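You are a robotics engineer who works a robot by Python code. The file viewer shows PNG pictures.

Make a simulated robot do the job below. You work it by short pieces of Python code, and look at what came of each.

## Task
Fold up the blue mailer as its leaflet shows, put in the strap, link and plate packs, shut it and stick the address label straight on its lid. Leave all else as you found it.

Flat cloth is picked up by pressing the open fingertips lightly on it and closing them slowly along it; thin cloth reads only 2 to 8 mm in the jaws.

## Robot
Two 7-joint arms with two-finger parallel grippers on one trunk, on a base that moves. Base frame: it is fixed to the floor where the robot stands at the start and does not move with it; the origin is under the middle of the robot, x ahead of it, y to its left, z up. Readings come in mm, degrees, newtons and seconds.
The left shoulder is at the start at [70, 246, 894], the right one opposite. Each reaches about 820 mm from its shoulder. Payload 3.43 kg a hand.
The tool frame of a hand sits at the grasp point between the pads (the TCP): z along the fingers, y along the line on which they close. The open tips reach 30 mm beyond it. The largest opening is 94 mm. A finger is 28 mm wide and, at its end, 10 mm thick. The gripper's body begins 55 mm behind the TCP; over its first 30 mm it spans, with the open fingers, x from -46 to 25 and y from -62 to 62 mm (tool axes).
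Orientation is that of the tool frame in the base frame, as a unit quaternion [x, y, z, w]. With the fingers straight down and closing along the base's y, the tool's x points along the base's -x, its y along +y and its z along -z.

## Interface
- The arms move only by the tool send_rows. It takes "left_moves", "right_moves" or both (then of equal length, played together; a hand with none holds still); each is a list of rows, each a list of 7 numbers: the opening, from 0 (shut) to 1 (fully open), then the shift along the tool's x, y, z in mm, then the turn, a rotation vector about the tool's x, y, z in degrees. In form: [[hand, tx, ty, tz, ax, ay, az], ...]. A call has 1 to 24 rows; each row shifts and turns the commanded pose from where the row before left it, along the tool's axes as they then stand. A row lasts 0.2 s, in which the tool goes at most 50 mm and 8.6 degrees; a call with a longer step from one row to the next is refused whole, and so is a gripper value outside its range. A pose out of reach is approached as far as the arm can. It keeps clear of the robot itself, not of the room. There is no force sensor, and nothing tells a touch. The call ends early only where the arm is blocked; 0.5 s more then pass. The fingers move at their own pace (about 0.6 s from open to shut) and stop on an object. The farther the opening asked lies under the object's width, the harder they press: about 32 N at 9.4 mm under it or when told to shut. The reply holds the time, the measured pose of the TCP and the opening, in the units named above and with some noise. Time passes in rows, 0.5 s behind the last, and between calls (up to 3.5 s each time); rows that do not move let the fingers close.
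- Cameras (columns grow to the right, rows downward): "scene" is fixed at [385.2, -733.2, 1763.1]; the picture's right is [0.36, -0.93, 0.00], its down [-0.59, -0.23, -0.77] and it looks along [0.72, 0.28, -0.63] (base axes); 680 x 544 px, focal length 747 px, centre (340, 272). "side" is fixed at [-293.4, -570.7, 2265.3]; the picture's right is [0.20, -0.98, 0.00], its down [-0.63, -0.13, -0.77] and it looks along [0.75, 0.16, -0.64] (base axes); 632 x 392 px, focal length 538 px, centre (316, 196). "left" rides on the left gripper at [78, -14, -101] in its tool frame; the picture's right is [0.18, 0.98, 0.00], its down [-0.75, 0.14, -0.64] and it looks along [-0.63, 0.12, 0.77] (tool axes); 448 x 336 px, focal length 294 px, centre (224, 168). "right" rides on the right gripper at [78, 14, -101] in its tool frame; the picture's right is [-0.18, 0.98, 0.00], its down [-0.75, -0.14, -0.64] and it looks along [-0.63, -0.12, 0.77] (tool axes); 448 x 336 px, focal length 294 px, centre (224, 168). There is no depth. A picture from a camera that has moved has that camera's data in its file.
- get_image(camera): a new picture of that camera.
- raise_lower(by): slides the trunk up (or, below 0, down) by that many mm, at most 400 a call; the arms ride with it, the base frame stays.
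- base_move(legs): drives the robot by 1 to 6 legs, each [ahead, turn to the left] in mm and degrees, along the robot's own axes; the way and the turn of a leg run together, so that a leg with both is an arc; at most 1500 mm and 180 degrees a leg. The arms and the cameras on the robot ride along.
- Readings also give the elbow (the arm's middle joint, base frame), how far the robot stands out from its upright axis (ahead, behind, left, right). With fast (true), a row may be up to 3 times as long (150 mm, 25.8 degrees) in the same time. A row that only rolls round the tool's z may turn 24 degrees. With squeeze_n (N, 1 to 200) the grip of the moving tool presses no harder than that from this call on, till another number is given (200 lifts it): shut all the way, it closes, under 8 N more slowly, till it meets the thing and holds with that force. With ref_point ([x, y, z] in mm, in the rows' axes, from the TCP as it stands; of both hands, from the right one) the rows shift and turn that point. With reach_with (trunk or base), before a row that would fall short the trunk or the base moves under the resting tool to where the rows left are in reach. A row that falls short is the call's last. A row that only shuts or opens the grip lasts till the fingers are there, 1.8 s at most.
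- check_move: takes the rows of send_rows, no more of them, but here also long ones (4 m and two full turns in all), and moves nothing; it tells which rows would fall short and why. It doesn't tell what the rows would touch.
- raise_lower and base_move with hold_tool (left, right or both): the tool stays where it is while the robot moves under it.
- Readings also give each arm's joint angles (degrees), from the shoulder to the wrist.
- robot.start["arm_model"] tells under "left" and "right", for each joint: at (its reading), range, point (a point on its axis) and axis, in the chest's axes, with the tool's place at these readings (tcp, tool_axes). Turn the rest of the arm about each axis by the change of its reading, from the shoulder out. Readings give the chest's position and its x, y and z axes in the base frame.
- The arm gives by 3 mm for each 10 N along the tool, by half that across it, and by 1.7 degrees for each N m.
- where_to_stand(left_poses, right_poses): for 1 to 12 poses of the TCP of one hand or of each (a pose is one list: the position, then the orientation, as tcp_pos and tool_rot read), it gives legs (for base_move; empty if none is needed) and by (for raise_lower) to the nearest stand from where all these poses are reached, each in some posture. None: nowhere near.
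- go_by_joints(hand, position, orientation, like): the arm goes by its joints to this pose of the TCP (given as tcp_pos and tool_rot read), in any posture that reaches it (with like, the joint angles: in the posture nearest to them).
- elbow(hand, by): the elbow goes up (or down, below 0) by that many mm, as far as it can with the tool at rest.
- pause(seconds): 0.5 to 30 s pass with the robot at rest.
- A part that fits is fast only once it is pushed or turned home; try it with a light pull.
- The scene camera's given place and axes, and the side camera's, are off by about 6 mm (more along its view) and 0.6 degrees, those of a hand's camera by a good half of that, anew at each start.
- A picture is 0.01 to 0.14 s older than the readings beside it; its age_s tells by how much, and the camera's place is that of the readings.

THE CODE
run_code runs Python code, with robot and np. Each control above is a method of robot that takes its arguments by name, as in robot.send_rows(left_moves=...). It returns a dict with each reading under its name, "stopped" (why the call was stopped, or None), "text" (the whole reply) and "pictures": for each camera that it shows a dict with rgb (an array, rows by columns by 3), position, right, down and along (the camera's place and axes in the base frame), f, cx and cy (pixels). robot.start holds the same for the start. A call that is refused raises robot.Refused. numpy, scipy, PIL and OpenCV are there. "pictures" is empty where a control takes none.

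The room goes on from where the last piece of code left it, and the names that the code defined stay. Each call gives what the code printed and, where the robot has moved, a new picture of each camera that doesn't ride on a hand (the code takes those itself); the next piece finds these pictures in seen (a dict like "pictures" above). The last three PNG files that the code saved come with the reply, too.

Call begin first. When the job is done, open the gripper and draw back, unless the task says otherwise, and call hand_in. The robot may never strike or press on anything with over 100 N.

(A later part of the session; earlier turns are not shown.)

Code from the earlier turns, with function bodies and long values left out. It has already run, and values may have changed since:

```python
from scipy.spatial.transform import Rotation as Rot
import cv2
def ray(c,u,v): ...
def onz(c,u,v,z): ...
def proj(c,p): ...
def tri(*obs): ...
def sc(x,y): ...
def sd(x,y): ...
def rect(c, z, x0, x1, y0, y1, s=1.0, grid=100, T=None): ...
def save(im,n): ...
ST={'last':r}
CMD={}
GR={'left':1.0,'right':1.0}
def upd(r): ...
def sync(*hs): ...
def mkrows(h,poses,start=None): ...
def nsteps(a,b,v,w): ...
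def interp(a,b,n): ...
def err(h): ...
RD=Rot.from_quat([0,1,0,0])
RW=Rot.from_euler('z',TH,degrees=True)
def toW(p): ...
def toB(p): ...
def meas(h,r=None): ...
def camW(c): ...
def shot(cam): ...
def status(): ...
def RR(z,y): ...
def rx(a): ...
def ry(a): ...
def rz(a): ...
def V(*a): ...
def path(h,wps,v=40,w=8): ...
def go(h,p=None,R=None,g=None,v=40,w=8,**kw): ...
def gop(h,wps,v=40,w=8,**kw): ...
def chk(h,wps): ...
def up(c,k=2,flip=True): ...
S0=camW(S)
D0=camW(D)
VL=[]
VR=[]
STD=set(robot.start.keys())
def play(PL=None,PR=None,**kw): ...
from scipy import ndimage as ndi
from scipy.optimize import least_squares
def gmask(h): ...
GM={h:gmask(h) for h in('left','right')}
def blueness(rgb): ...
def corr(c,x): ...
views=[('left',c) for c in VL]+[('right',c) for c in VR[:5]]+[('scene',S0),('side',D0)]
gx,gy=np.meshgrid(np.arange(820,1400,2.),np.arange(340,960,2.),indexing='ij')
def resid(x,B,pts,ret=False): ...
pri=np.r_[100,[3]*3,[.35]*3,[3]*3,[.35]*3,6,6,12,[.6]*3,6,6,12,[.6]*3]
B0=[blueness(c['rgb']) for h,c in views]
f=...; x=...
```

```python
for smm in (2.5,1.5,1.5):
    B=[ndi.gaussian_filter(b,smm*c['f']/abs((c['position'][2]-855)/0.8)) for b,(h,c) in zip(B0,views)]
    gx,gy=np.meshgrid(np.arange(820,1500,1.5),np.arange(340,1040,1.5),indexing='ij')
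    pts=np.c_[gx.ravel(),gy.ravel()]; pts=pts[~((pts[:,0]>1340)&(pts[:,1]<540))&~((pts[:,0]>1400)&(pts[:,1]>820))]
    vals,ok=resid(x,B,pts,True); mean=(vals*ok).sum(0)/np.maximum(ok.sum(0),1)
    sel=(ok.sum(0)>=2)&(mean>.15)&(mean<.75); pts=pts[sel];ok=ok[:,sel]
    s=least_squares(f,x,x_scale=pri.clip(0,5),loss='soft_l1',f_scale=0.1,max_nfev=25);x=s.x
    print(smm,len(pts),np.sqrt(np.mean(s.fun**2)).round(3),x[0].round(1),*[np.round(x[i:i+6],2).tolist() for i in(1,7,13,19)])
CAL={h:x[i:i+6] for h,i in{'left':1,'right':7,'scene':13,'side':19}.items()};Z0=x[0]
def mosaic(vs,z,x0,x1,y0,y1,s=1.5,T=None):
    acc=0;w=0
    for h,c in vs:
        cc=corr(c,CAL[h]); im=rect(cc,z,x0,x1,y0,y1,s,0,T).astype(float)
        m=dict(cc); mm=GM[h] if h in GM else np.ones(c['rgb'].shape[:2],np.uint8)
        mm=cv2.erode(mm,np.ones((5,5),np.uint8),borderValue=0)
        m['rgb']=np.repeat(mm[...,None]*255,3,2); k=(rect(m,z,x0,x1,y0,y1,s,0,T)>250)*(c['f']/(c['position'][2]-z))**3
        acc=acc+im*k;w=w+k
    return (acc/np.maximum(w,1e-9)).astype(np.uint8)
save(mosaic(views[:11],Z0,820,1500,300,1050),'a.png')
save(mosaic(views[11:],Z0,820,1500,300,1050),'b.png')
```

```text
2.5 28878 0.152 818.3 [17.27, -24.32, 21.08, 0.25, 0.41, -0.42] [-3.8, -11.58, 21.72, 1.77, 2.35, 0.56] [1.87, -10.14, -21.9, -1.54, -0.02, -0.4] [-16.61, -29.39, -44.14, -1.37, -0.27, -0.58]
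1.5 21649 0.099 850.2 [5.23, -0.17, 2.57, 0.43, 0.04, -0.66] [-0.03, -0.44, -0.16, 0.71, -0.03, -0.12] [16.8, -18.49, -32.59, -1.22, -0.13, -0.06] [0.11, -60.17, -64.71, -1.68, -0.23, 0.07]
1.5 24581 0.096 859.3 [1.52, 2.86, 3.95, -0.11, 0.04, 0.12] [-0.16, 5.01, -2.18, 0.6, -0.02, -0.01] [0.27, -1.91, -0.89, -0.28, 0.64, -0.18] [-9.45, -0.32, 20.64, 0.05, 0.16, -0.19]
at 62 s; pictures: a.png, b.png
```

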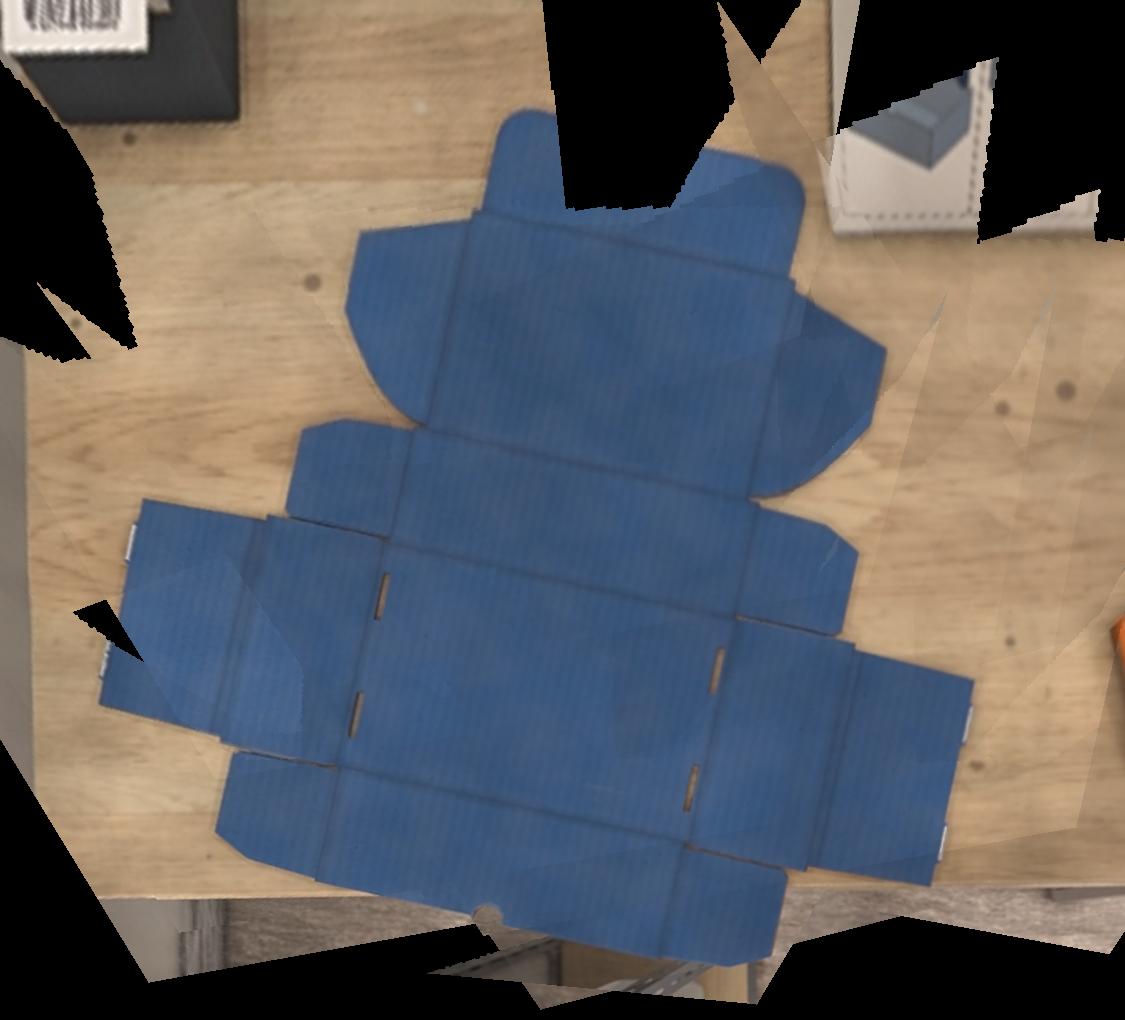

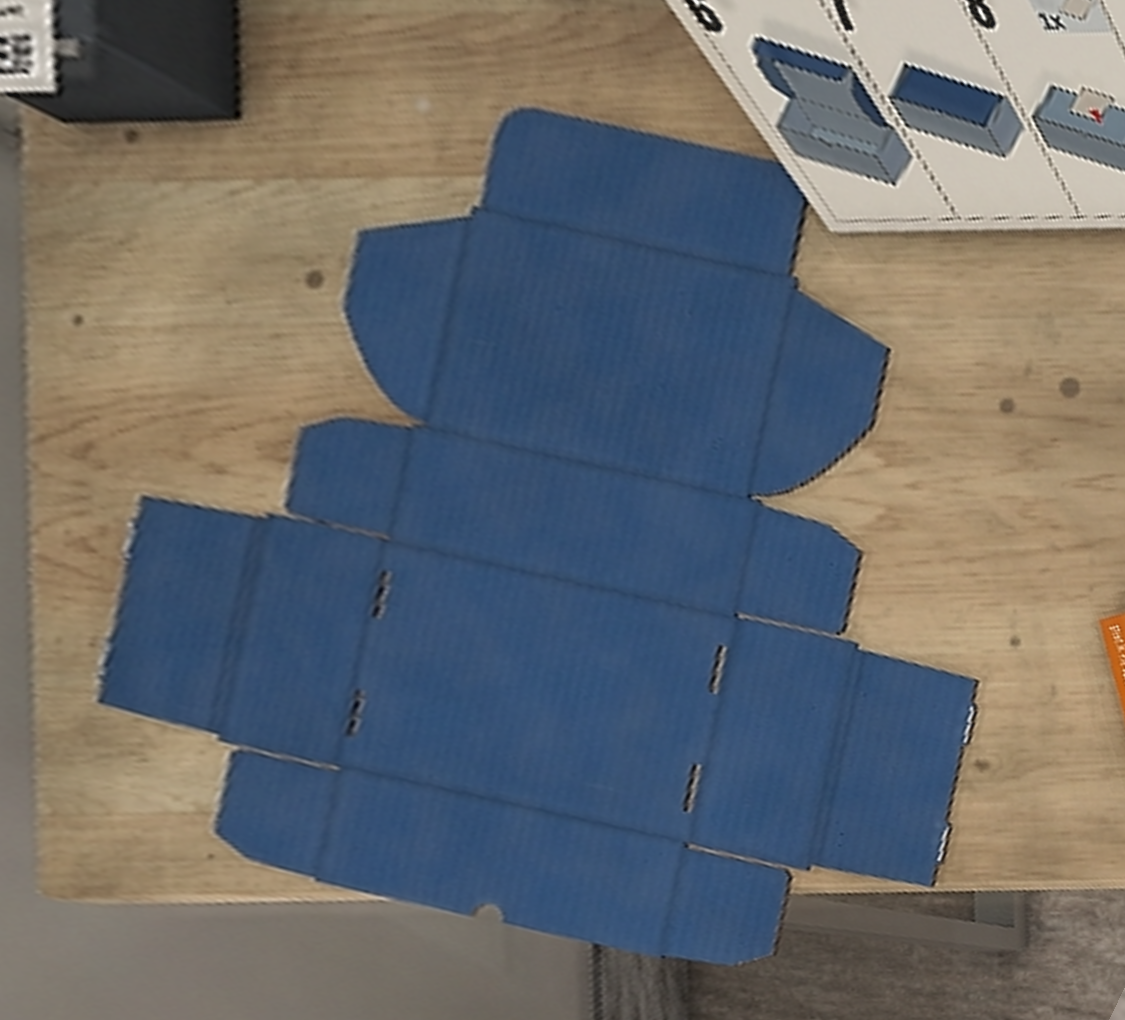

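```python
for smm in (1.2,1.0,1.0):
    B=[ndi.gaussian_filter(b,max(.6,smm*c['f']/abs((c['position'][2]-855)/0.8))) for b,(h,c) in zip(B0,views)]
    gx,gy=np.meshgrid(np.arange(820,1500,1.),np.arange(340,1040,1.),indexing='ij')
    pts=np.c_[gx.ravel(),gy.ravel()]; pts=pts[~((pts[:,0]>1340)&(pts[:,1]<540))&~((pts[:,0]>1400)&(pts[:,1]>820))]
    vals,ok=resid(x,B,pts,True); mean=(vals*ok).sum(0)/np.maximum(ok.sum(0),1)
    edge=ndi.binary_dilation(np.abs(ndi.laplace((resid(x,B,np.c_[gx.ravel(),gy.ravel()])[11].reshape(gx.shape)>.5).astype(float)))>0,iterations=3)
    e=ndi.map_coordinates(edge.astype(np.uint8),[pts[:,0]-820,pts[:,1]-340],order=0)>0
    sel=(ok.sum(0)>=2)&e&(pts[:,0]>915); pts=pts[sel];ok=ok[:,sel]
    x00=x.copy()
    s=least_squares(lambda d:f(x00+d),np.zeros(25),x_scale=pri.clip(0,5),loss='soft_l1',f_scale=0.1,max_nfev=25,jac=lambda d:np.stack([(f(x00+d+np.eye(25)[i]*pri.clip(0,3)[i]*.05)-f(x00+d-np.eye(25)[i]*pri.clip(0,3)[i]*.05))/(pri.clip(0,3)[i]*.1) for i in range(25)],1));x=x00+s.x
    print(smm,len(pts),np.sqrt(np.mean(s.fun**2)).round(3),x[0].round(1),*[np.round(x[i:i+6],2).tolist() for i in(1,7,13,19)])
CAL={h:x[i:i+6] for h,i in{'left':1,'right':7,'scene':13,'side':19}.items()};Z0=x[0]
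def mkT(u,v,yaw,z=0):
    T=np.eye(4);T[:3,:3]=rz(yaw).as_matrix();T[:3,3]=[u,v,z];return T
cu=1500-(768+846+539+618)/4/1.5; cv=1050-(339+689+388+737)/4/1.5; yaw=-np.degrees(np.arctan2(846-768+618-539,689-339+737-388)); print(cu,cv,yaw)
T=mkT(cu,cv,yaw)
def gridon(im,x0,x1,y0,y1,s,g=20):
    im=im.copy();H,W=im.shape[:2]
    for xx in np.arange(np.ceil(x0/g)*g,x1,g):
        r=int(round((x1-xx)*s));cv2.line(im,(0,r),(12,r),(255,255,0),1);cv2.putText(im,str(int(xx)),(14,r+4),0,.4,(255,255,0),1)
    for yy in np.arange(np.ceil(y0/g)*g,y1,g):
        r=int(round((y1-yy)*s));cv2.line(im,(r,0),(r,12),(255,255,0),1);cv2.putText(im,str(int(yy)),(r-12,24),0,.4,(255,255,0),1)
    return im
M=mosaic(views[:12],Z0,-180,420,-310,310,2,T)
save(gridon(M,-180,420,-310,310,2),'a.png')
M2=mosaic(views[:12],Z0,-170,170,-300,0,4,T)
save(gridon(np.clip((M2.astype(float)-20)*1.8,0,255).astype(np.uint8),-170,170,-300,0,4,10),'b.png')
```

```text
1.2 15664 0.053 854.7 [4.08, -0.09, 6.04, 0.09, 0.15, 0.11] [1.22, 0.73, 1.42, 0.64, 0.18, -0.17] [4.71, -0.04, -1.52, -0.31, 0.29, 0.03] [8.41, -5.45, 0.18, -0.15, -0.52, -0.01]
1.0 16261 0.039 869.1 [-5.89, 11.64, -2.2, 0.15, -0.03, -0.03] [-9.45, 9.81, -6.2, 0.5, -0.06, 0.35] [1.01, 1.65, -4.56, -0.01, 0.82, -0.18] [-3.09, -15.28, -8.26, -0.26, 0.19, -0.02]
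1.0 16454 0.024 855.7 [5.74, -0.05, 4.6, 0.08, 0.08, -0.02] [0.1, 0.16, 0.24, 0.49, 0.34, -0.1] [-0.18, 0.89, -2.28, -0.22, 0.41, 0.03] [-0.29, -0.21, 12.11, 0.0, -0.3, -0.25]
1038.1666666666667 691.1666666666667 -12.658926591088518
at 62 s; pictures: a.png, b.png
```

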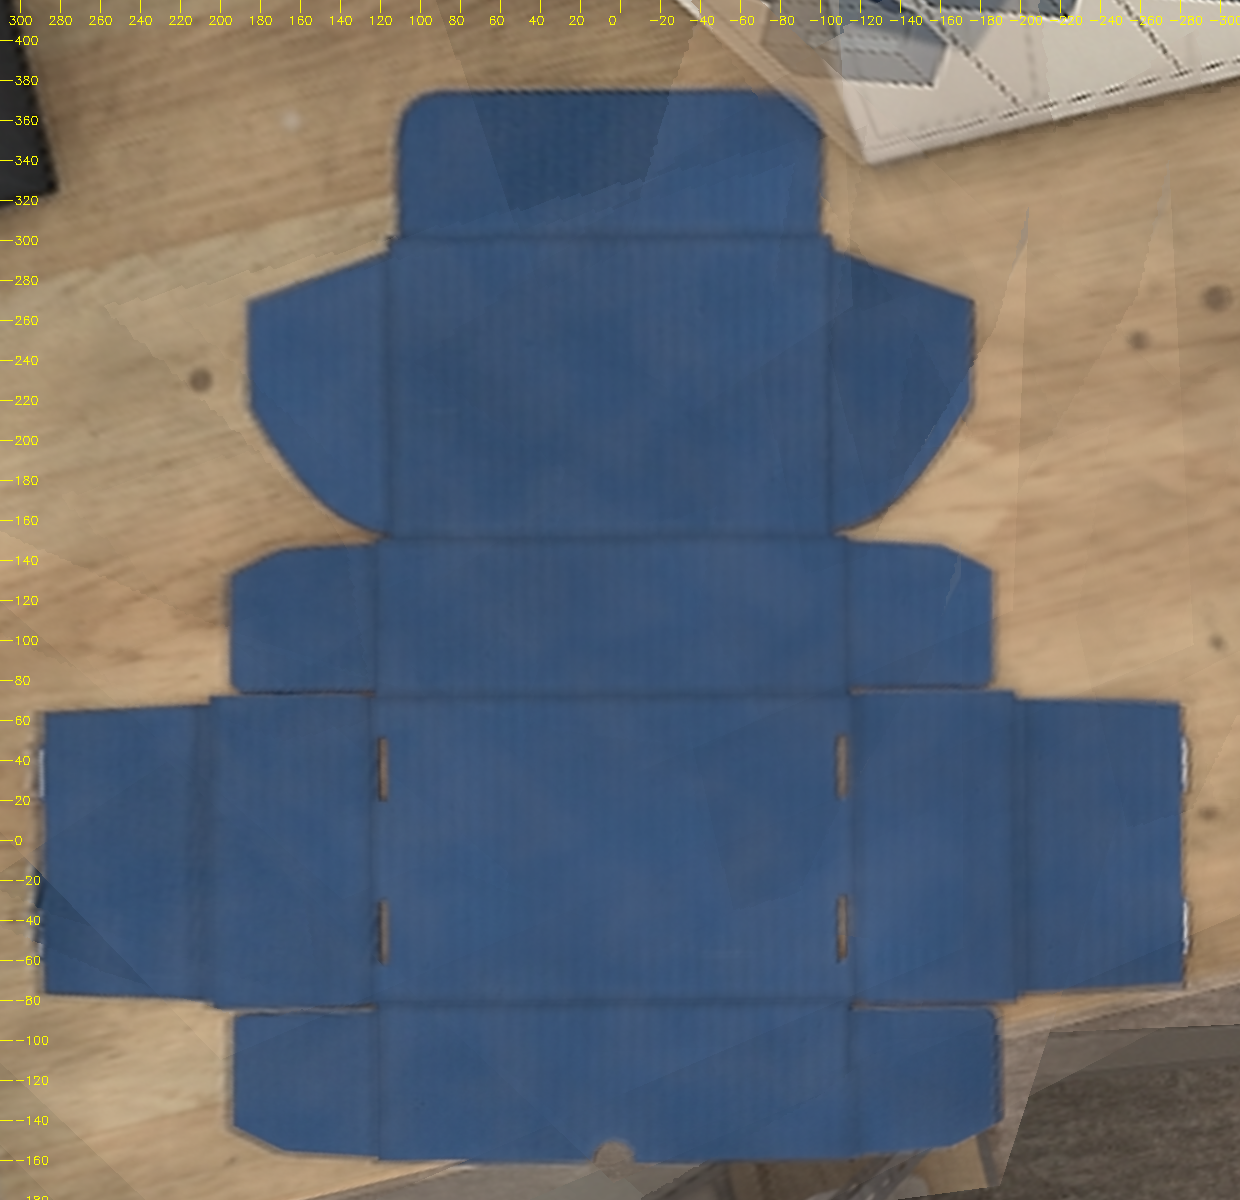

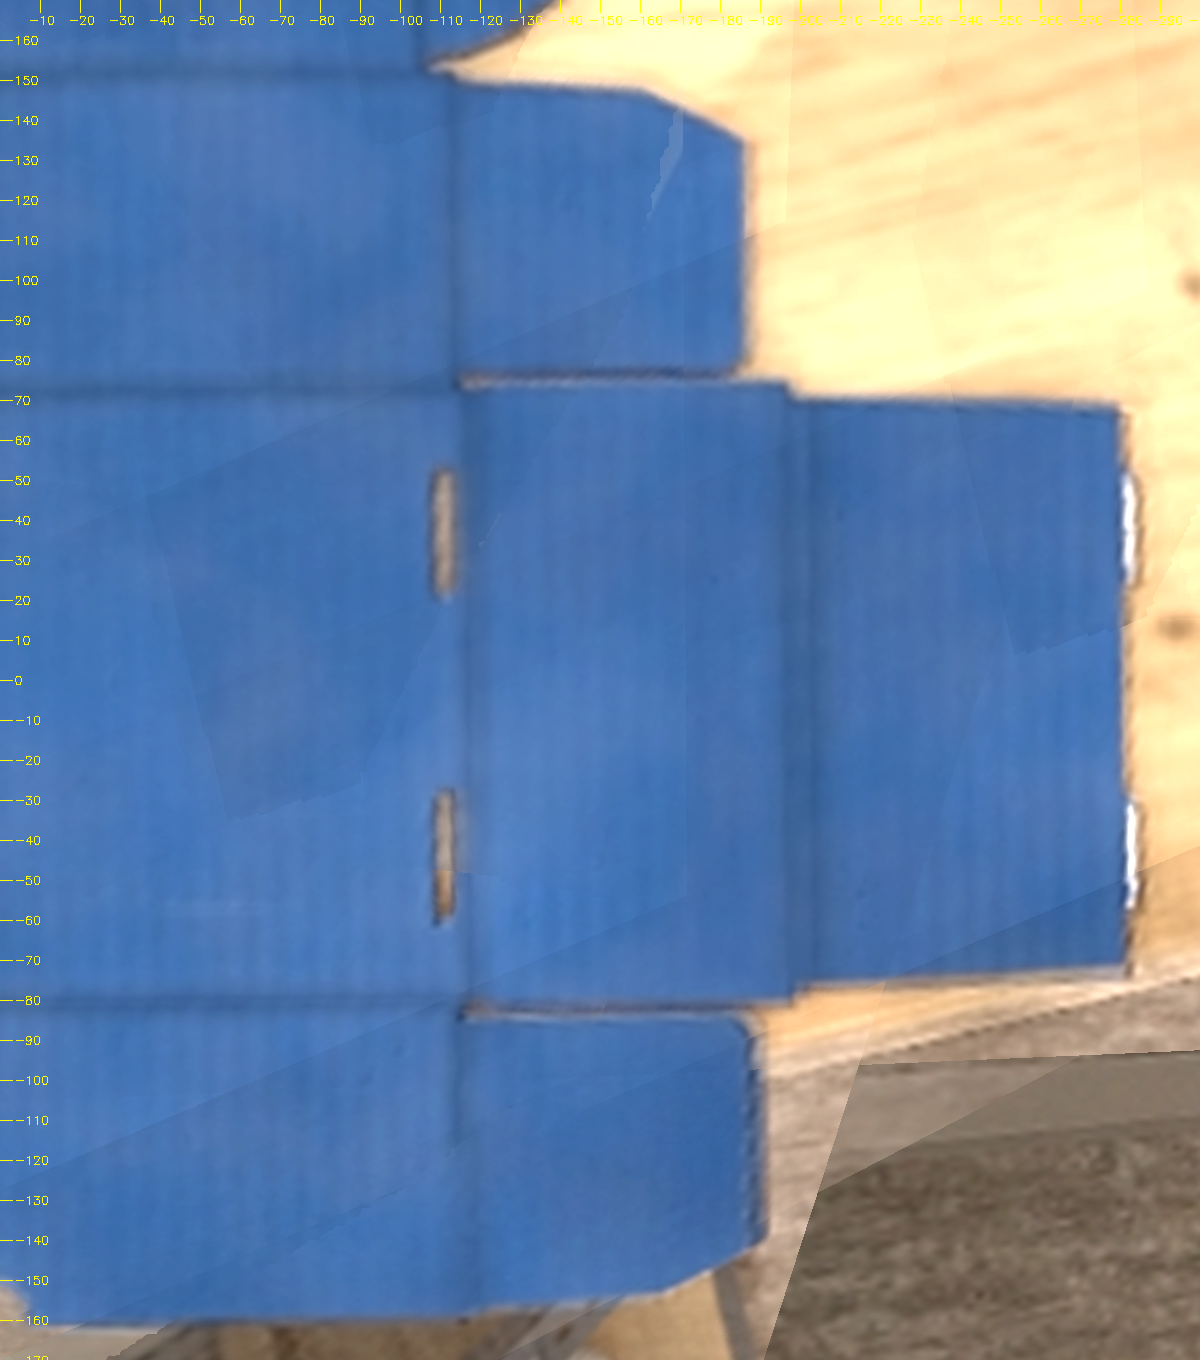

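```python
AM=robot.start['arm_model']
def fk(h,q,full=False):
    m=AM[h]; pts=np.array(m['point'],float); ax=np.array(m['axis'],float); ax/=np.linalg.norm(ax,axis=1)[:,None]
    Rm=np.eye(3);t=np.zeros(3);P_=[];A_=[]
    for i in range(7):
        p=Rm@pts[i]+t;a=Rm@ax[i];P_.append(p);A_.append(a)
        th=np.radians(q[i]-m['at'][i]);K=np.array([[0,-a[2],a[1]],[a[2],0,-a[0]],[-a[1],a[0],0]])
        Q=np.eye(3)+np.sin(th)*K+(1-np.cos(th))*K@K
        Rm=Q@Rm;t=Q@(t-p)+p
    tcp=Rm@np.array(m['tcp'])+t; Rt=Rm@np.array(m['tool_axes']).T
    return (tcp,Rt,np.array(P_),np.array(A_)) if full else (tcp,Rt)
def chest():
    r=ST['last']; return toW(r['chest position']),RW.inv().as_matrix()@np.array(r['chest axes']).T
for h in('left','right'):
    c,C=chest(); p,Rm=fk(h,ST['last'][h+'_joint angles']); print(c+C@p,meas(h)[0])
def tryview(h,p,R,lst):
    x=chk(h,[(p,R)])
    if 'short' in x['text']: print(h,p,x['text'][:250]); return
    go(h,p,R); upd(robot.pause(seconds=0.5)); lst.append(shot(h)); print(h,*err(h),ST['last'][h+'_joint angles'])
tryview('left',[1000,790,1050],rz(-80)*RD,VL)
tryview('left',[1130,780,1020],rz(-120)*RD,VL)
tryview('left',[1000,700,1000],rz(-30)*ry(-15)*RD,VL)
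tryview('left',[1000,640,1020],rz(60)*ry(15)*RD,VL)
go('left',[950,720,1200],RD)
status()
```

```text
[ 898.1  720.1 1303.5] [ 898.8  718.4 1301.8]
[ 839.6   48.7 1260. ] [ 840.3   47.5 1259.3]
EXTRA {"left joints allow a turn about the tool's z of": [150.0, -280.0]}
left [-0.5  1.9 -0.3] [-0.1  0.   0.1] [116.4, 74.5, 66.5, 100.1, -47.1, -110.5, -19.7]
EXTRA {"left joints allow a turn about the tool's z of": [100.0, -290.0]}
left [ 3.6 -1.2 -3.2] [-0.3 -0.2  0.2] [101.2, 47.1, 72.6, 60.8, -46.3, -103.4, -75.2]
EXTRA {"left joints allow a turn about the tool's z of": [200.0, -150.0], 'stopped in row 12 (left hand)': 'the arm was blocked; the commanded pose is now the measured one'}
STOPPED stopped in row 12 (left hand): the arm was blocked; the commanded pose is now the measured one
left [1008.7  702.4  999.9] w 94.0 err [0. 0. 0.] [0. 0. 0.] q [112, 75, 63, 113, -65, -81, 26] elb [ 681.7  902.3 1222.7]
right [ 840.6   47.  1259.4] w 94.0 err [ 0.3 -0.4  0.1] [-0.1  0.2  0. ] q [170, 76, 52, 119, 16, -161, 116] elb [ 616.9 -136.4 1283.8]
base [510.3 382.5] 0.0 chest [ 514.7  384.1 1198.2] t 71.3
Traceback (most recent call last):
  File "code15", line 23, in <module>
    tryview('left',[1000,700,1000],rz(-30)*ry(-15)*RD,VL)
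    ~~~~~~~^^^^^^^^^^^^^^^^^^^^^^^^^^^^^^^^^^^^^^^^^^^^^^
  File "code15", line 20, in tryview
    go(h,p,R); upd(robot.pause(seconds=0.5)); lst.append(shot(h)); print(h,*err(h),ST['last'][h+'_joint angles'])
    ~~^^^^^^^
  File "code6", line 36, in go
    return play(**{'PL' if h=='left' else 'PR':Q},**kw)
  File "code12", line 15, in play
    print('STOPPED',r['stopped']); sync(*[h for h,Q in(('left',PL),('right',PR)) if Q]); status(); raise RuntimeError('stopped')
                                                                                                   ^^^^^^^^^^^^^^^^^^^^^^^^^^^^^
RuntimeError: stopped
at 71 s; pictures: scene, side
```

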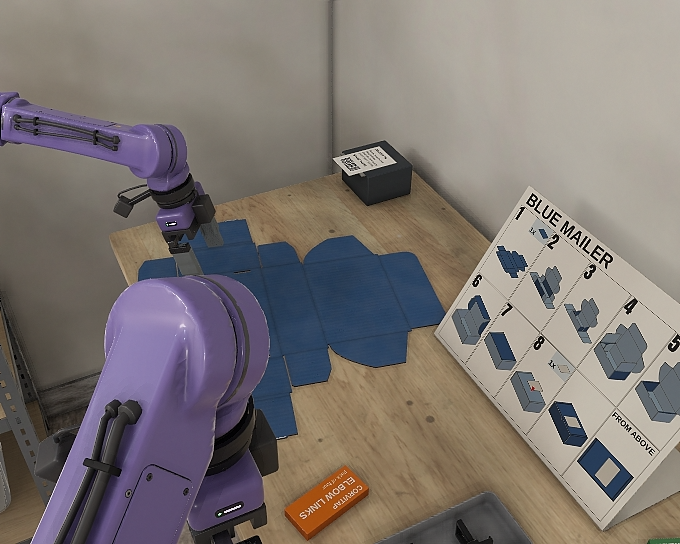

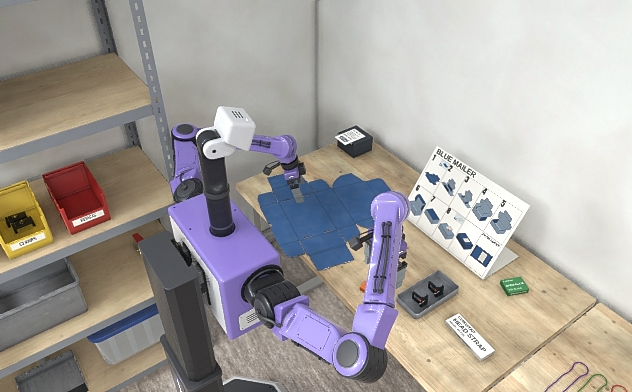

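```python
r=upd(robot.elbow(hand='left',by=110)); print(r['stopped']); sync(); status()
Dc=corr(D0,CAL['side']);Sc=corr(S0,CAL['scene'])
print('post foot',onz(Dc,208,347,0),'wall foot',onz(Dc,205,290,0),onz(Dc,250,266,0),onz(Sc,50,425,0),onz(Sc,130,392,0))
d=shot('side')
save(np.hstack([cv2.resize(c['rgb'][:,:320],None,fx=2.5,fy=2.5,interpolation=cv2.INTER_CUBIC) for c in (D0,d)]),'a.png')
save(rect(Dc,0,300,1700,300,1500,.7,100),'b.png')
```

```text
None
left [1008.7  702.3  999.9] w 94.0 err [0. 0. 0.] [0. 0. 0.] q [149, 56, 17, 113, -54, -56, 13] elb [ 696.8  865.  1325.8]
right [ 840.8   46.5 1258.8] w 94.0 err [0. 0. 0.] [0. 0. 0.] q [170, 76, 52, 119, 16, -161, 116] elb [ 616.9 -136.4 1283.8]
base [510.3 382.5] 0.0 chest [ 514.2  383.9 1198.1] t 72.9
post foot [619.8 964.5   0. ] wall foot [ 763.4 1301.2    0. ] [1049.1 1317.6    0. ] [ 635.6 1383.1   -0. ] [ 880.4 1408.4   -0. ]
at 73 s; pictures: scene, side, a.png, b.png
```

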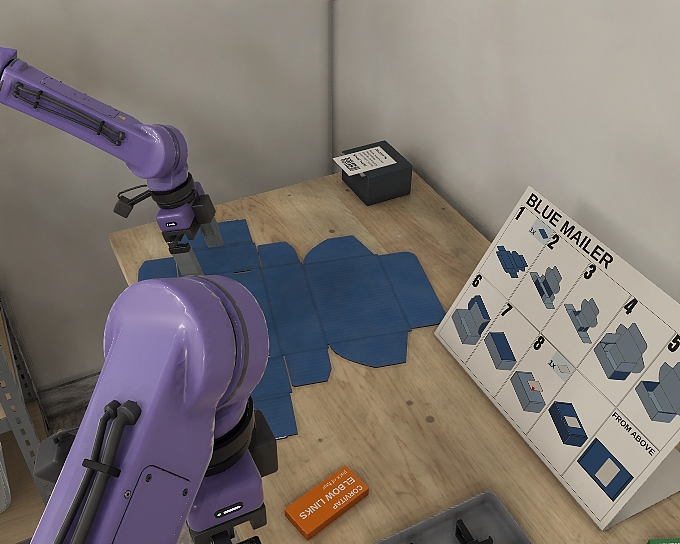

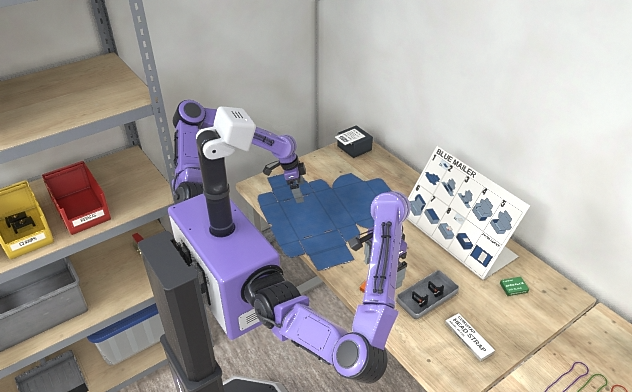

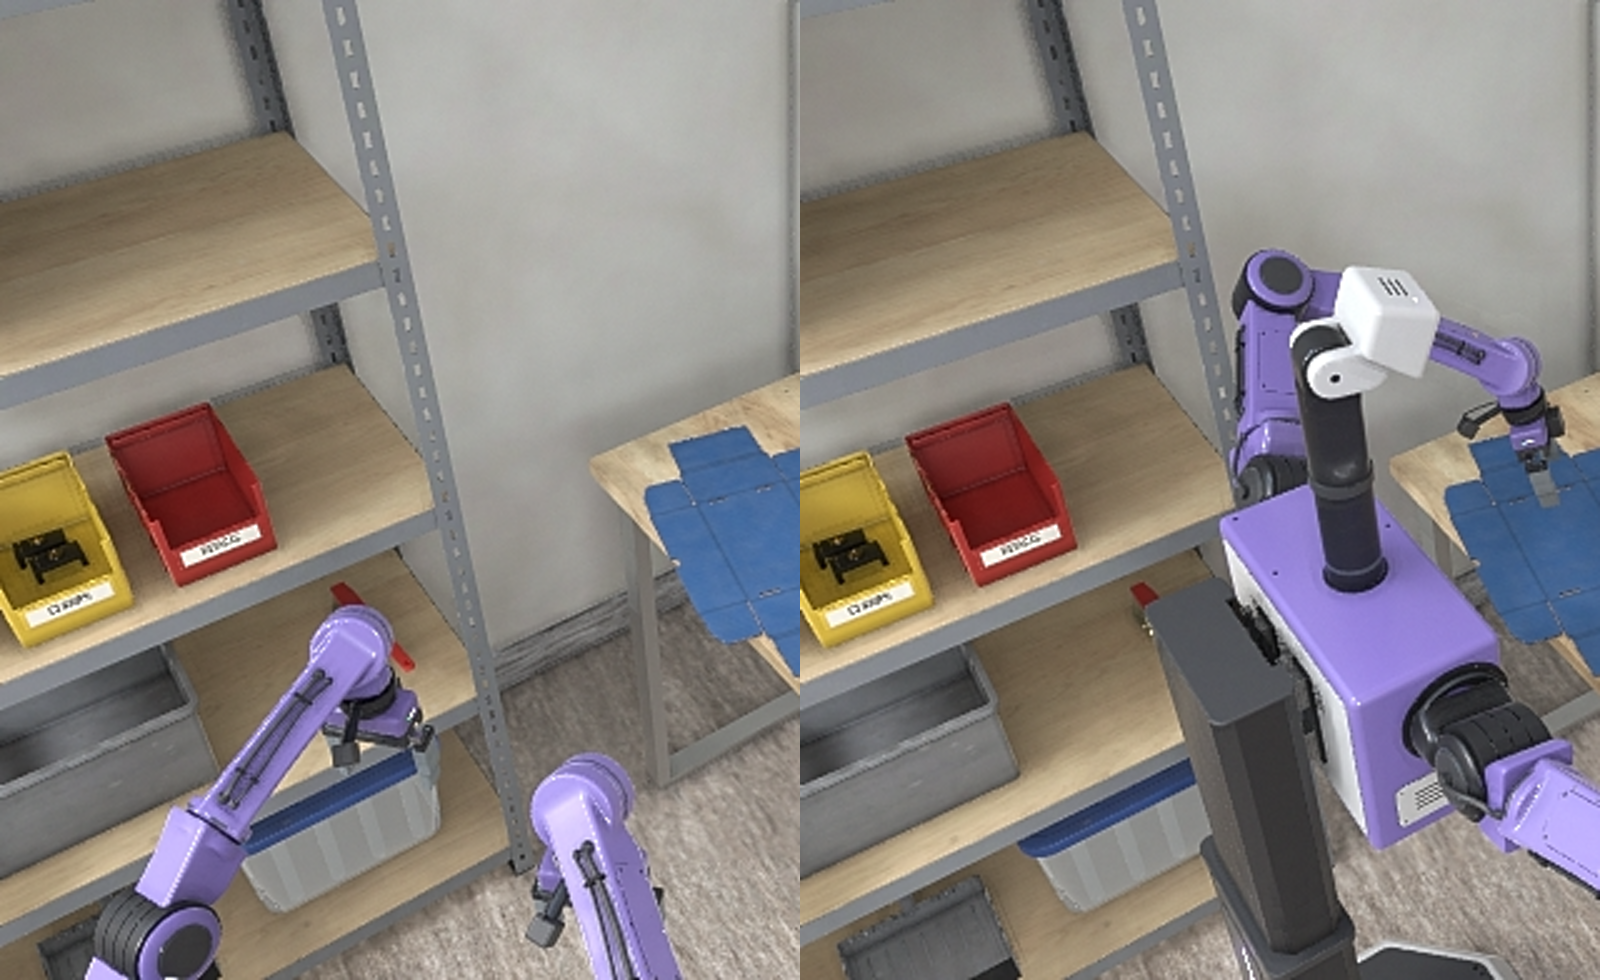

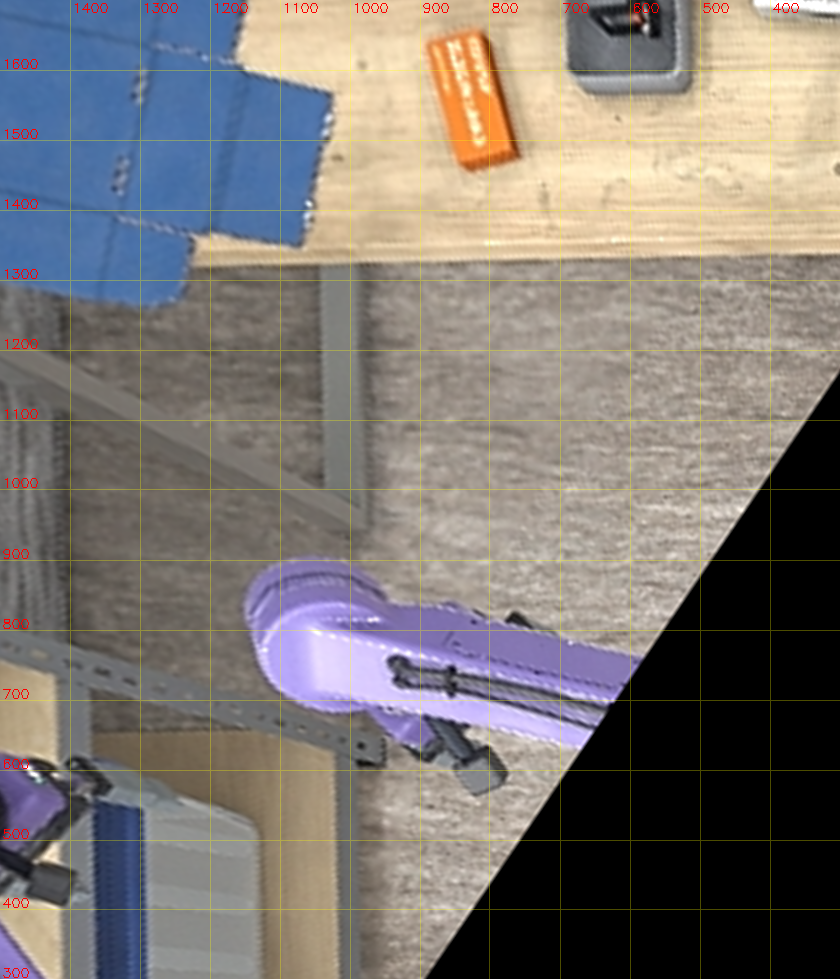

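```python
STD|={"left joints allow a turn about the tool's z of","right joints allow a turn about the tool's z of"}
VL.append(shot('left'))
go('left',[1020,640,1120],RD); status()
go('right',[930,130,1200],RD)
r=upd(robot.base_move(legs=[[-110,0],[0,-25],[115,0],[0,25]])); sync(); print(r['stopped']); status()
tryview('left',[1050,640,1030],rz(50)*ry(5)*RD,VL)
status()
```

```text
left [1019.4  640.5 1120.3] w 94.0 err [-0.6  0.5  0.3] [-0.2  0.2  0.1] q [153, 30, 22, 99, -15, -81, 49] elb [ 726.7  762.8 1415.1]
right [ 840.6   48.  1260.1] w 94.0 err [-0.2  1.6  1.3] [-0.1 -0.   0. ] q [170, 76, 52, 119, 16, -161, 116] elb [ 616.9 -136.4 1283.8]
base [510.3 382.5] 0.0 chest [ 515.1  385.  1196.8] t 74.4
None
left [1014.7  593.1 1120.5] w 94.0 err [0. 0. 0.] [0. 0. 0.] q [153, 30, 22, 99, -15, -80, 49] elb [ 720.1  717.3 1414.2]
right [ 927.2   84.2 1201.5] w 94.0 err [0. 0. 0.] [0. 0. 0.] q [138, 61, 68, 113, -17, -126, 95] elb [ 697.8 -149.3 1315.6]
base [510.5 339.2] 0.2 chest [ 510.6  335.8 1197.7] t 81.1
left [ 1.4 -1.9  1. ] [0.1 0.2 0.2] [140.6, 22.9, 9.9, 89.1, -5.4, -68.8, 76.8]
left [1051.4  638.1 1031. ] w 94.0 err [ 1.4 -1.9  1. ] [0.1 0.2 0.2] q [141, 23, 10, 89, -5, -69, 77] elb [ 773.3  690.9 1386.3]
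right [ 927.1   85.4 1201.9] w 94.0 err [-0.1  1.3  0.4] [0. 0. 0.] q [138, 61, 68, 113, -17, -126, 95] elb [ 697.8 -149.9 1314.8]
base [510.5 339.3] 0.2 chest [ 510.7  336.4 1197.7] t 83.6
at 84 s; pictures: scene, side
```

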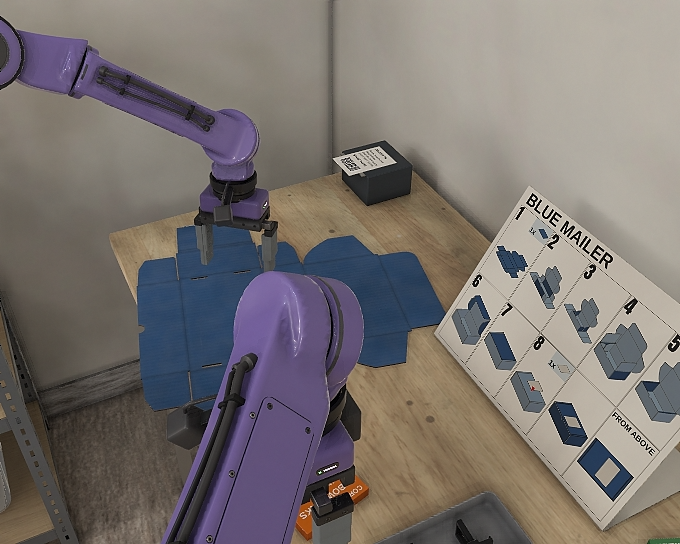

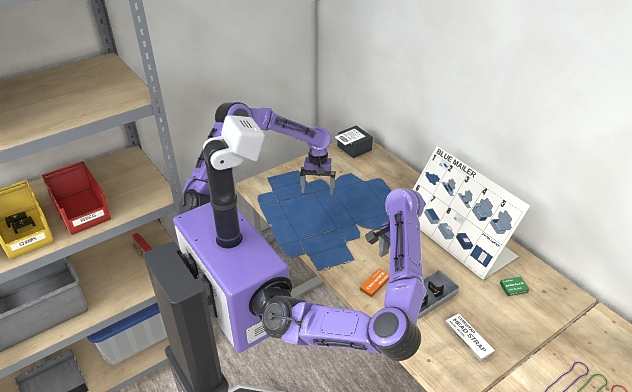

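```python
VR=VR[:5]
go('left',[980,680,1150],RD)
tryview('right',[980,430,1020],rz(100)*RD,VR)
tryview('right',[1000,470,990],rz(50)*ry(-10)*RD,VR)
tryview('right',[950,470,1000],rz(-50)*ry(10)*RD,VR)
go('right',[900,150,1150],RD)
status()
views=[('left',c) for c in VL]+[('right',c) for c in VR]+[('scene',S0),('side',D0)]
CAL={'left':np.zeros(6),'right':V(0,0,0,.5,0,0),'scene':V(0,1,-2,-.22,.41,0),'side':V(0,0,12,0,-.3,-.25)};Z0=857
feat=[(36,118),(-46,118),(36,-111),(-44,-111),(73,124),(-83,124),(74,-116),(-82,-116),(152,117),(153,-108),(301,115),(301,-104),(270,186),(269,-177),(135,194),(135,-186),(72,204),(74,-197),(64,287),(68,-280),(-76,287),(-71,-281),(-82,205),(-143,193),(230,210),(250,-259),(271,-298),(99,-298),(13,-294)]
def gray(im): 
    f=im.astype(np.float32); g=np.log(f[...,0]+10); return g
def collect():
    obs=[]
    for j,(a,b) in enumerate(feat):
        ps=[]
        for i,(h,c) in enumerate(views):
            cc=corr(c,CAL[h]); P3=T[:3,:3]@V(a,b,Z0)+T[:3,3]
            if (P3-cc['position'])@cc['along']<50: continue
            cs=proj(cc,np.array([T[:3,:3]@V(a+da,b+db,Z0)+T[:3,3] for da in(-13,0,13) for db in(-13,0,13)])).astype(int)
            H,W=c['rgb'].shape[:2]
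            if cs.min()<1 or cs[:,0].max()>=W-1 or cs[:,1].max()>=H-1: continue
            if h in GM and not GM[h][cs[:,1],cs[:,0]].all(): continue
            ps.append((i,ndi.gaussian_filter(gray(rect(cc,Z0,a-22,a+22,b-22,b+22,4,0,T)),3)))
        if len(ps)<3: continue
        ref=[p for i,p in ps if views[i][0]=='scene'][0][40:-40,40:-40]
        for i,p in ps:
            m=cv2.matchTemplate(p,ref,cv2.TM_CCOEFF_NORMED); k=np.unravel_index(m.argmax(),m.shape)
            if m.max()<.8 or min(k)==0 or max(k)==80: continue
            q=T[:3,:3]@V(a-(k[0]-40)/4,b-(k[1]-40)/4,Z0)+T[:3,3]
            obs.append((i,j,*proj(corr(views[i][1],CAL[views[i][0]]),q)))
    return obs
IX={'left':1,'right':7,'scene':13,'side':19}
for it in range(3):
    obs=collect()
    def f2(x):
        pt=x[25:].reshape(-1,2); cs=[corr(c,x[IX[h]:IX[h]+6]) for h,c in views]
        e=[(proj(cs[i],V(*pt[j],x[0]-(1.5 if j>=24 else 0)))-(u,v))/.5 for i,j,u,v in obs]
        return np.r_[np.ravel(e),(x[1:25])/pri[1:],(x[25:]-x0_[25:])/50]
    x0_=np.r_[Z0,CAL['left'],CAL['right'],CAL['scene'],CAL['side'],np.ravel([(T[:3,:3]@V(a,b,0)+T[:3,3])[:2] for a,b in feat])]
    s=least_squares(f2,x0_,loss='soft_l1');x=s.x
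    cov=np.linalg.inv(s.jac.T@s.jac)
    CAL={h:x[i:i+6] for h,i in IX.items()};Z0=x[0]
    print(len(obs),np.sqrt(np.mean(s.fun[:2*len(obs)]**2))*.5,Z0.round(1),[np.round(v,2).tolist() for v in CAL.values()],np.sqrt(np.diag(cov))[:13].round(2).tolist())
```

```text
right [-3.1  0.2  1.2] [ 0.2 -0.2 -0. ] [93.3, 1.6, 88.7, 78.3, -51.7, -108.6, 11.6]
right [-1.3  2.8  1.1] [-0.   0.2  0.1] [92.0, -1.9, 84.4, 74.4, -64.0, -90.8, 53.6]
right [-0.9  1.1  0.7] [-0.   0.   0.2] [106.0, -4.1, 70.3, 76.4, -36.6, -81.7, 145.2]
left [ 979.1  679.4 1150.2] w 94.0 err [-0.9 -0.6  0.2] [0.1 0.1 0.2] q [166, 39, 12, 103, -17, -88, 44] elb [ 664.5  758.2 1411.5]
right [ 901.3  153.3 1150.4] w 94.0 err [1.3 3.3 0.4] [0.4 0.2 0.3] q [126, 57, 77, 122, -25, -116, 103] elb [ 732.  -137.8 1299.4]
base [510.5 339.2] 0.2 chest [ 511.   336.  1197.9] t 98.4
126 0.39989999300911777 855.7 [[0.94, 2.02, 5.35, 0.11, 0.08, 0.16], [-1.53, 0.95, 1.12, 0.46, -0.01, 0.08], [1.22, -0.16, 4.47, -0.34, 0.53, -0.14], [0.6, 0.38, -0.4, 0.0, -0.16, -0.12]] [1.24, 0.8, 1.08, 0.95, 0.1, 0.09, 0.07, 0.61, 1.23, 0.99, 0.12, 0.1, 0.1]
124 0.3933169694564108 856.1 [[1.36, 2.22, 5.07, 0.11, 0.05, 0.14], [-1.41, 1.97, 1.12, 0.57, -0.02, 0.07], [1.46, 0.3, 4.14, -0.31, 0.52, -0.15], [0.6, 0.31, 0.13, 0.01, -0.16, -0.13]] [1.34, 0.8, 1.21, 1.02, 0.11, 0.09, 0.08, 0.7, 1.42, 1.06, 0.13, 0.1, 0.1]
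124 0.40128218355323386 855.8 [[1.38, 2.02, 5.27, 0.09, 0.05, 0.16], [-1.26, 1.78, 1.2, 0.55, -0.03, 0.06], [1.37, 0.32, 4.12, -0.31, 0.53, -0.15], [0.51, 0.34, -0.23, 0.01, -0.16, -0.13]] [1.35, 0.8, 1.21, 1.02, 0.11, 0.09, 0.08, 0.7, 1.44, 1.07, 0.13, 0.1, 0.1]
at 98 s; pictures: scene, side
```

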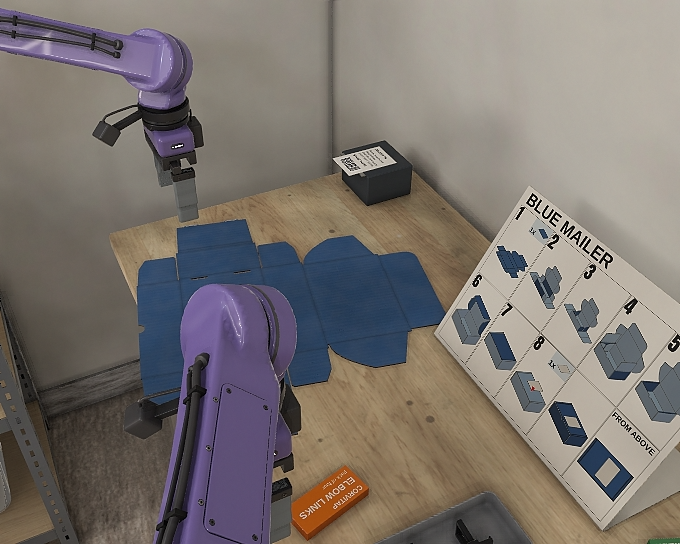

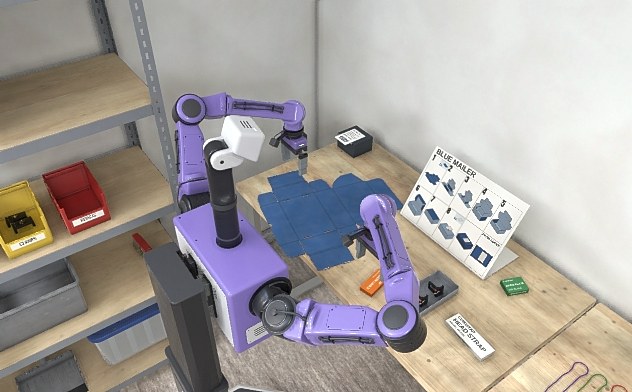

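```python
def shot(cam):
    c=corr(camW(robot.get_image(camera=cam)['pictures'][cam]),CAL[cam]); c['name']=cam; return c
pt=x[25:].reshape(-1,2)
ctr=pt[:4].mean(0); e=(pt[0]+pt[1]-pt[2]-pt[3]); e2=(pt[18]+pt[20]-pt[19]-pt[21]); print(ctr,np.degrees(np.arctan2(-e[0],e[1])),np.degrees(np.arctan2(-e2[0],e2[1])))
Rb=rz(-12.6)
go('left',[ctr[0],ctr[1],940],Rb*RD); go('left',[ctr[0],ctr[1],895],v=12)
for z in np.arange(893,881,-1.5):
    go('left',[ctr[0],ctr[1],z]); print(z,meas('left')[0],err('left')[0])
c=shot('left'); save(up(c,2),'a.png'); status()
```

```text
[1034.6  695.6] -12.412139696737992 -12.173671098914443
893.0 [1034.8  696.5  894.6] [0.2 0.9 1.6]
891.5 [1034.   696.4  892.5] [-0.6  0.8  1. ]
890.0 [1034.9  695.9  890.8] [0.3 0.3 0.8]
888.5 [1034.6  695.9  888.5] [0.  0.3 0. ]
887.0 [1035.1  696.2  886.7] [ 0.5  0.6 -0.3]
885.5 [1034.3  695.7  885.6] [-0.4  0.1  0.1]
884.0 [1034.9  695.1  885.1] [ 0.3 -0.5  1.1]
882.5 [1034.9  695.   883.8] [ 0.3 -0.6  1.3]
left [1034.9  695.   883.8] w 94.0 err [ 0.3 -0.6  1.3] [ 0.1 -0.1  0.3] q [122, 40, 19, 90, -42, -54, 23] elb [ 789.6  762.6 1292. ]
right [ 901.4  153.2 1150.3] w 94.0 err [1.4 3.2 0.3] [0.2 0.2 0.2] q [126, 57, 77, 122, -25, -116, 103] elb [ 734.2 -134.9 1303. ]
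base [510.5 339.2] 0.2 chest [ 510.7  336.5 1197.7] t 107.2
at 107 s; pictures: scene, side, a.png
```

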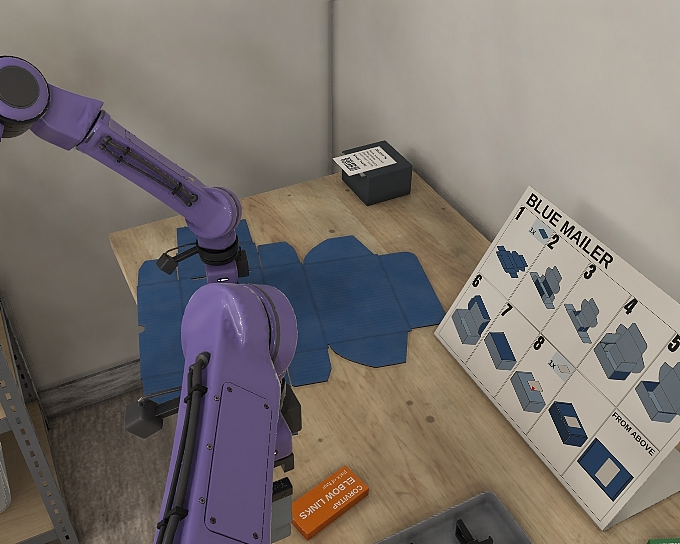

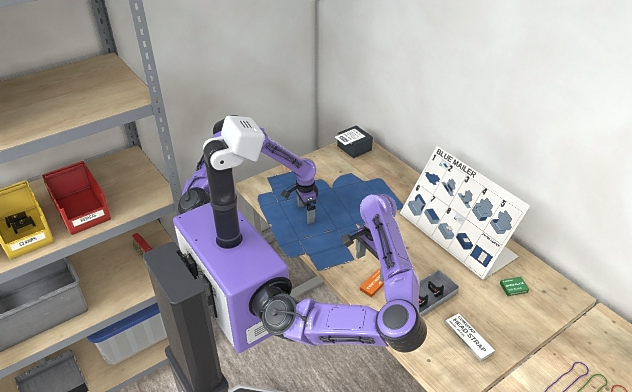

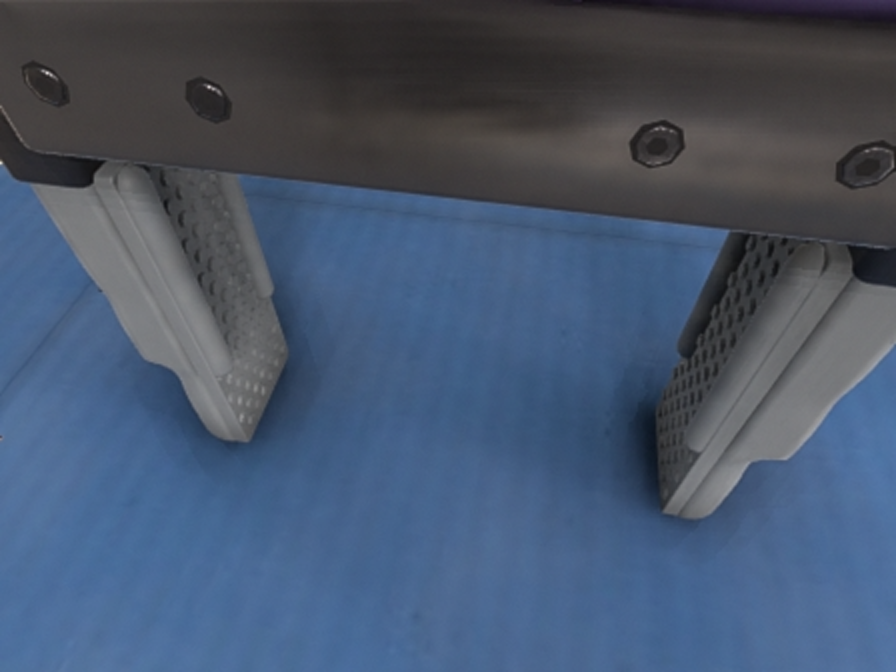

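```python
for z in (881,879.5,878):
    go('left',[ctr[0],ctr[1],z]); print(z,meas('left')[0],err('left')[0],toW(ST['last']['chest position']))
c2=shot('left'); save(np.hstack([up(c,1.5),up(c2,1.5)]),'a.png')
```

```text
881 [1034.9  695.1  883.5] [ 0.3 -0.5  2.5] [ 510.8  336.4 1197.7]
879.5 [1034.6  695.2  883.3] [-0.  -0.4  3.8] [ 509.2  336.  1197.4]
878 [1034.4  695.3  883.7] [-0.2 -0.4  5.7] [ 509.   335.7 1197.4]
at 108 s; pictures: scene, side, a.png
```

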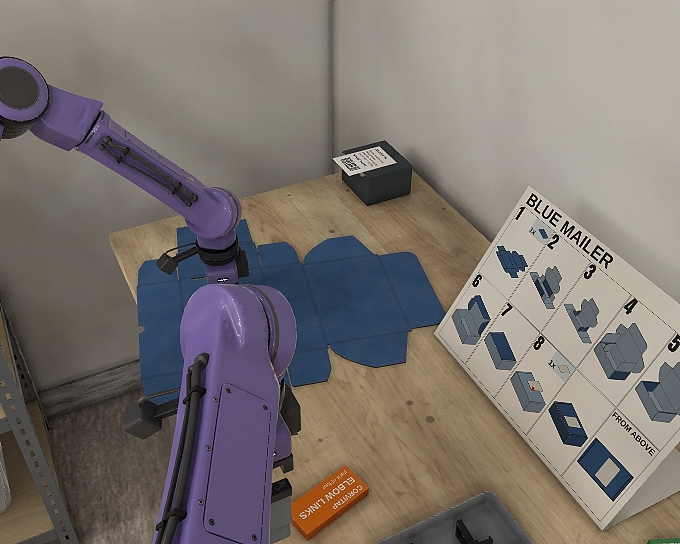

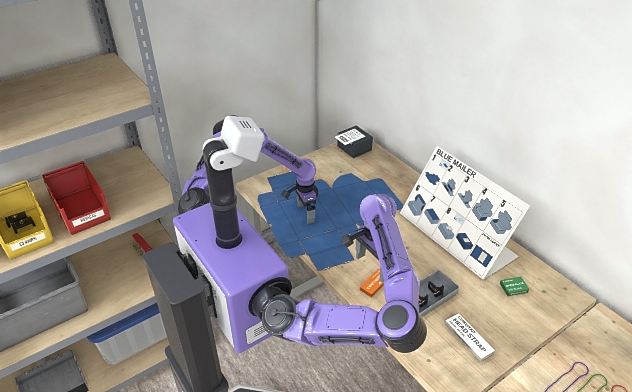

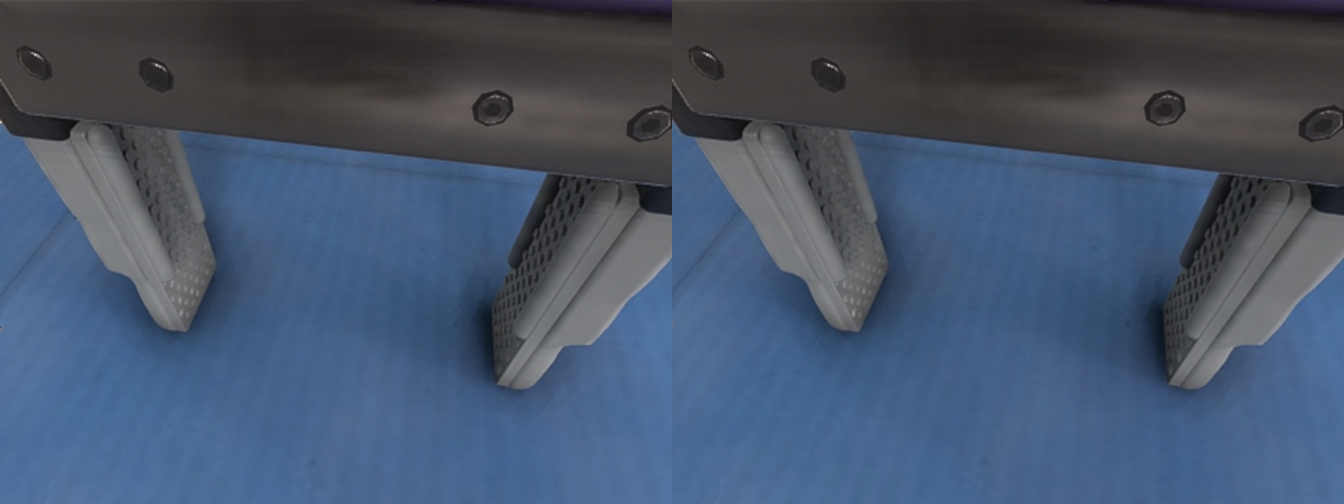

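```python
ZB=854.0
go('left',[ctr[0],ctr[1],880.5])
go('left',[962,622,880.5],rz(-0.3)*RD,v=8,w=2); status()
go('left',[962,622,930],v=15)
go('left',[930,620,1080],ry(8)*RD)
c=shot('left'); status()
def top(c,z=None,box=(780,1400,300,950),s=1.5,T=None,g=50):
    z=ZB if z is None else z
    return gridon(rect(c,z,*box,s,0,T),*box,s,g)
save(top(c),'a.png'); save(top(shot('scene')),'b.png')
```

```text
left [962.4 622.  880.8] w 93.5 err [ 0.4 -0.   0.3] [-0.1 -0.1  0.1] q [131, 31, 12, 111, -50, -40, 48] elb [ 787.2  726.9 1339.6]
right [ 901.4  151.1 1151.1] w 94.0 err [1.4 1.1 1.1] [0.2 0.2 0.1] q [126, 57, 77, 122, -25, -116, 103] elb [ 734.2 -134.9 1303. ]
base [510.5 339.2] 0.2 chest [ 509.8  336.  1197.1] t 111.9
left [ 931.3  620.5 1078.8] w 94.0 err [ 1.3  0.5 -1.2] [-0.  -0.2 -0.2] q [162, 35, 12, 116, -18, -78, 48] elb [ 682.   742.9 1419.6]
right [ 902.1  151.9 1150.9] w 94.0 err [2.1 1.9 0.9] [0.3 0.2 0.2] q [126, 57, 77, 122, -25, -116, 103] elb [ 732.7 -136.7 1300.7]
base [510.5 339.2] 0.2 chest [ 510.3  335.9 1197.3] t 114.4
at 114 s; pictures: scene, side, a.png, b.png
```

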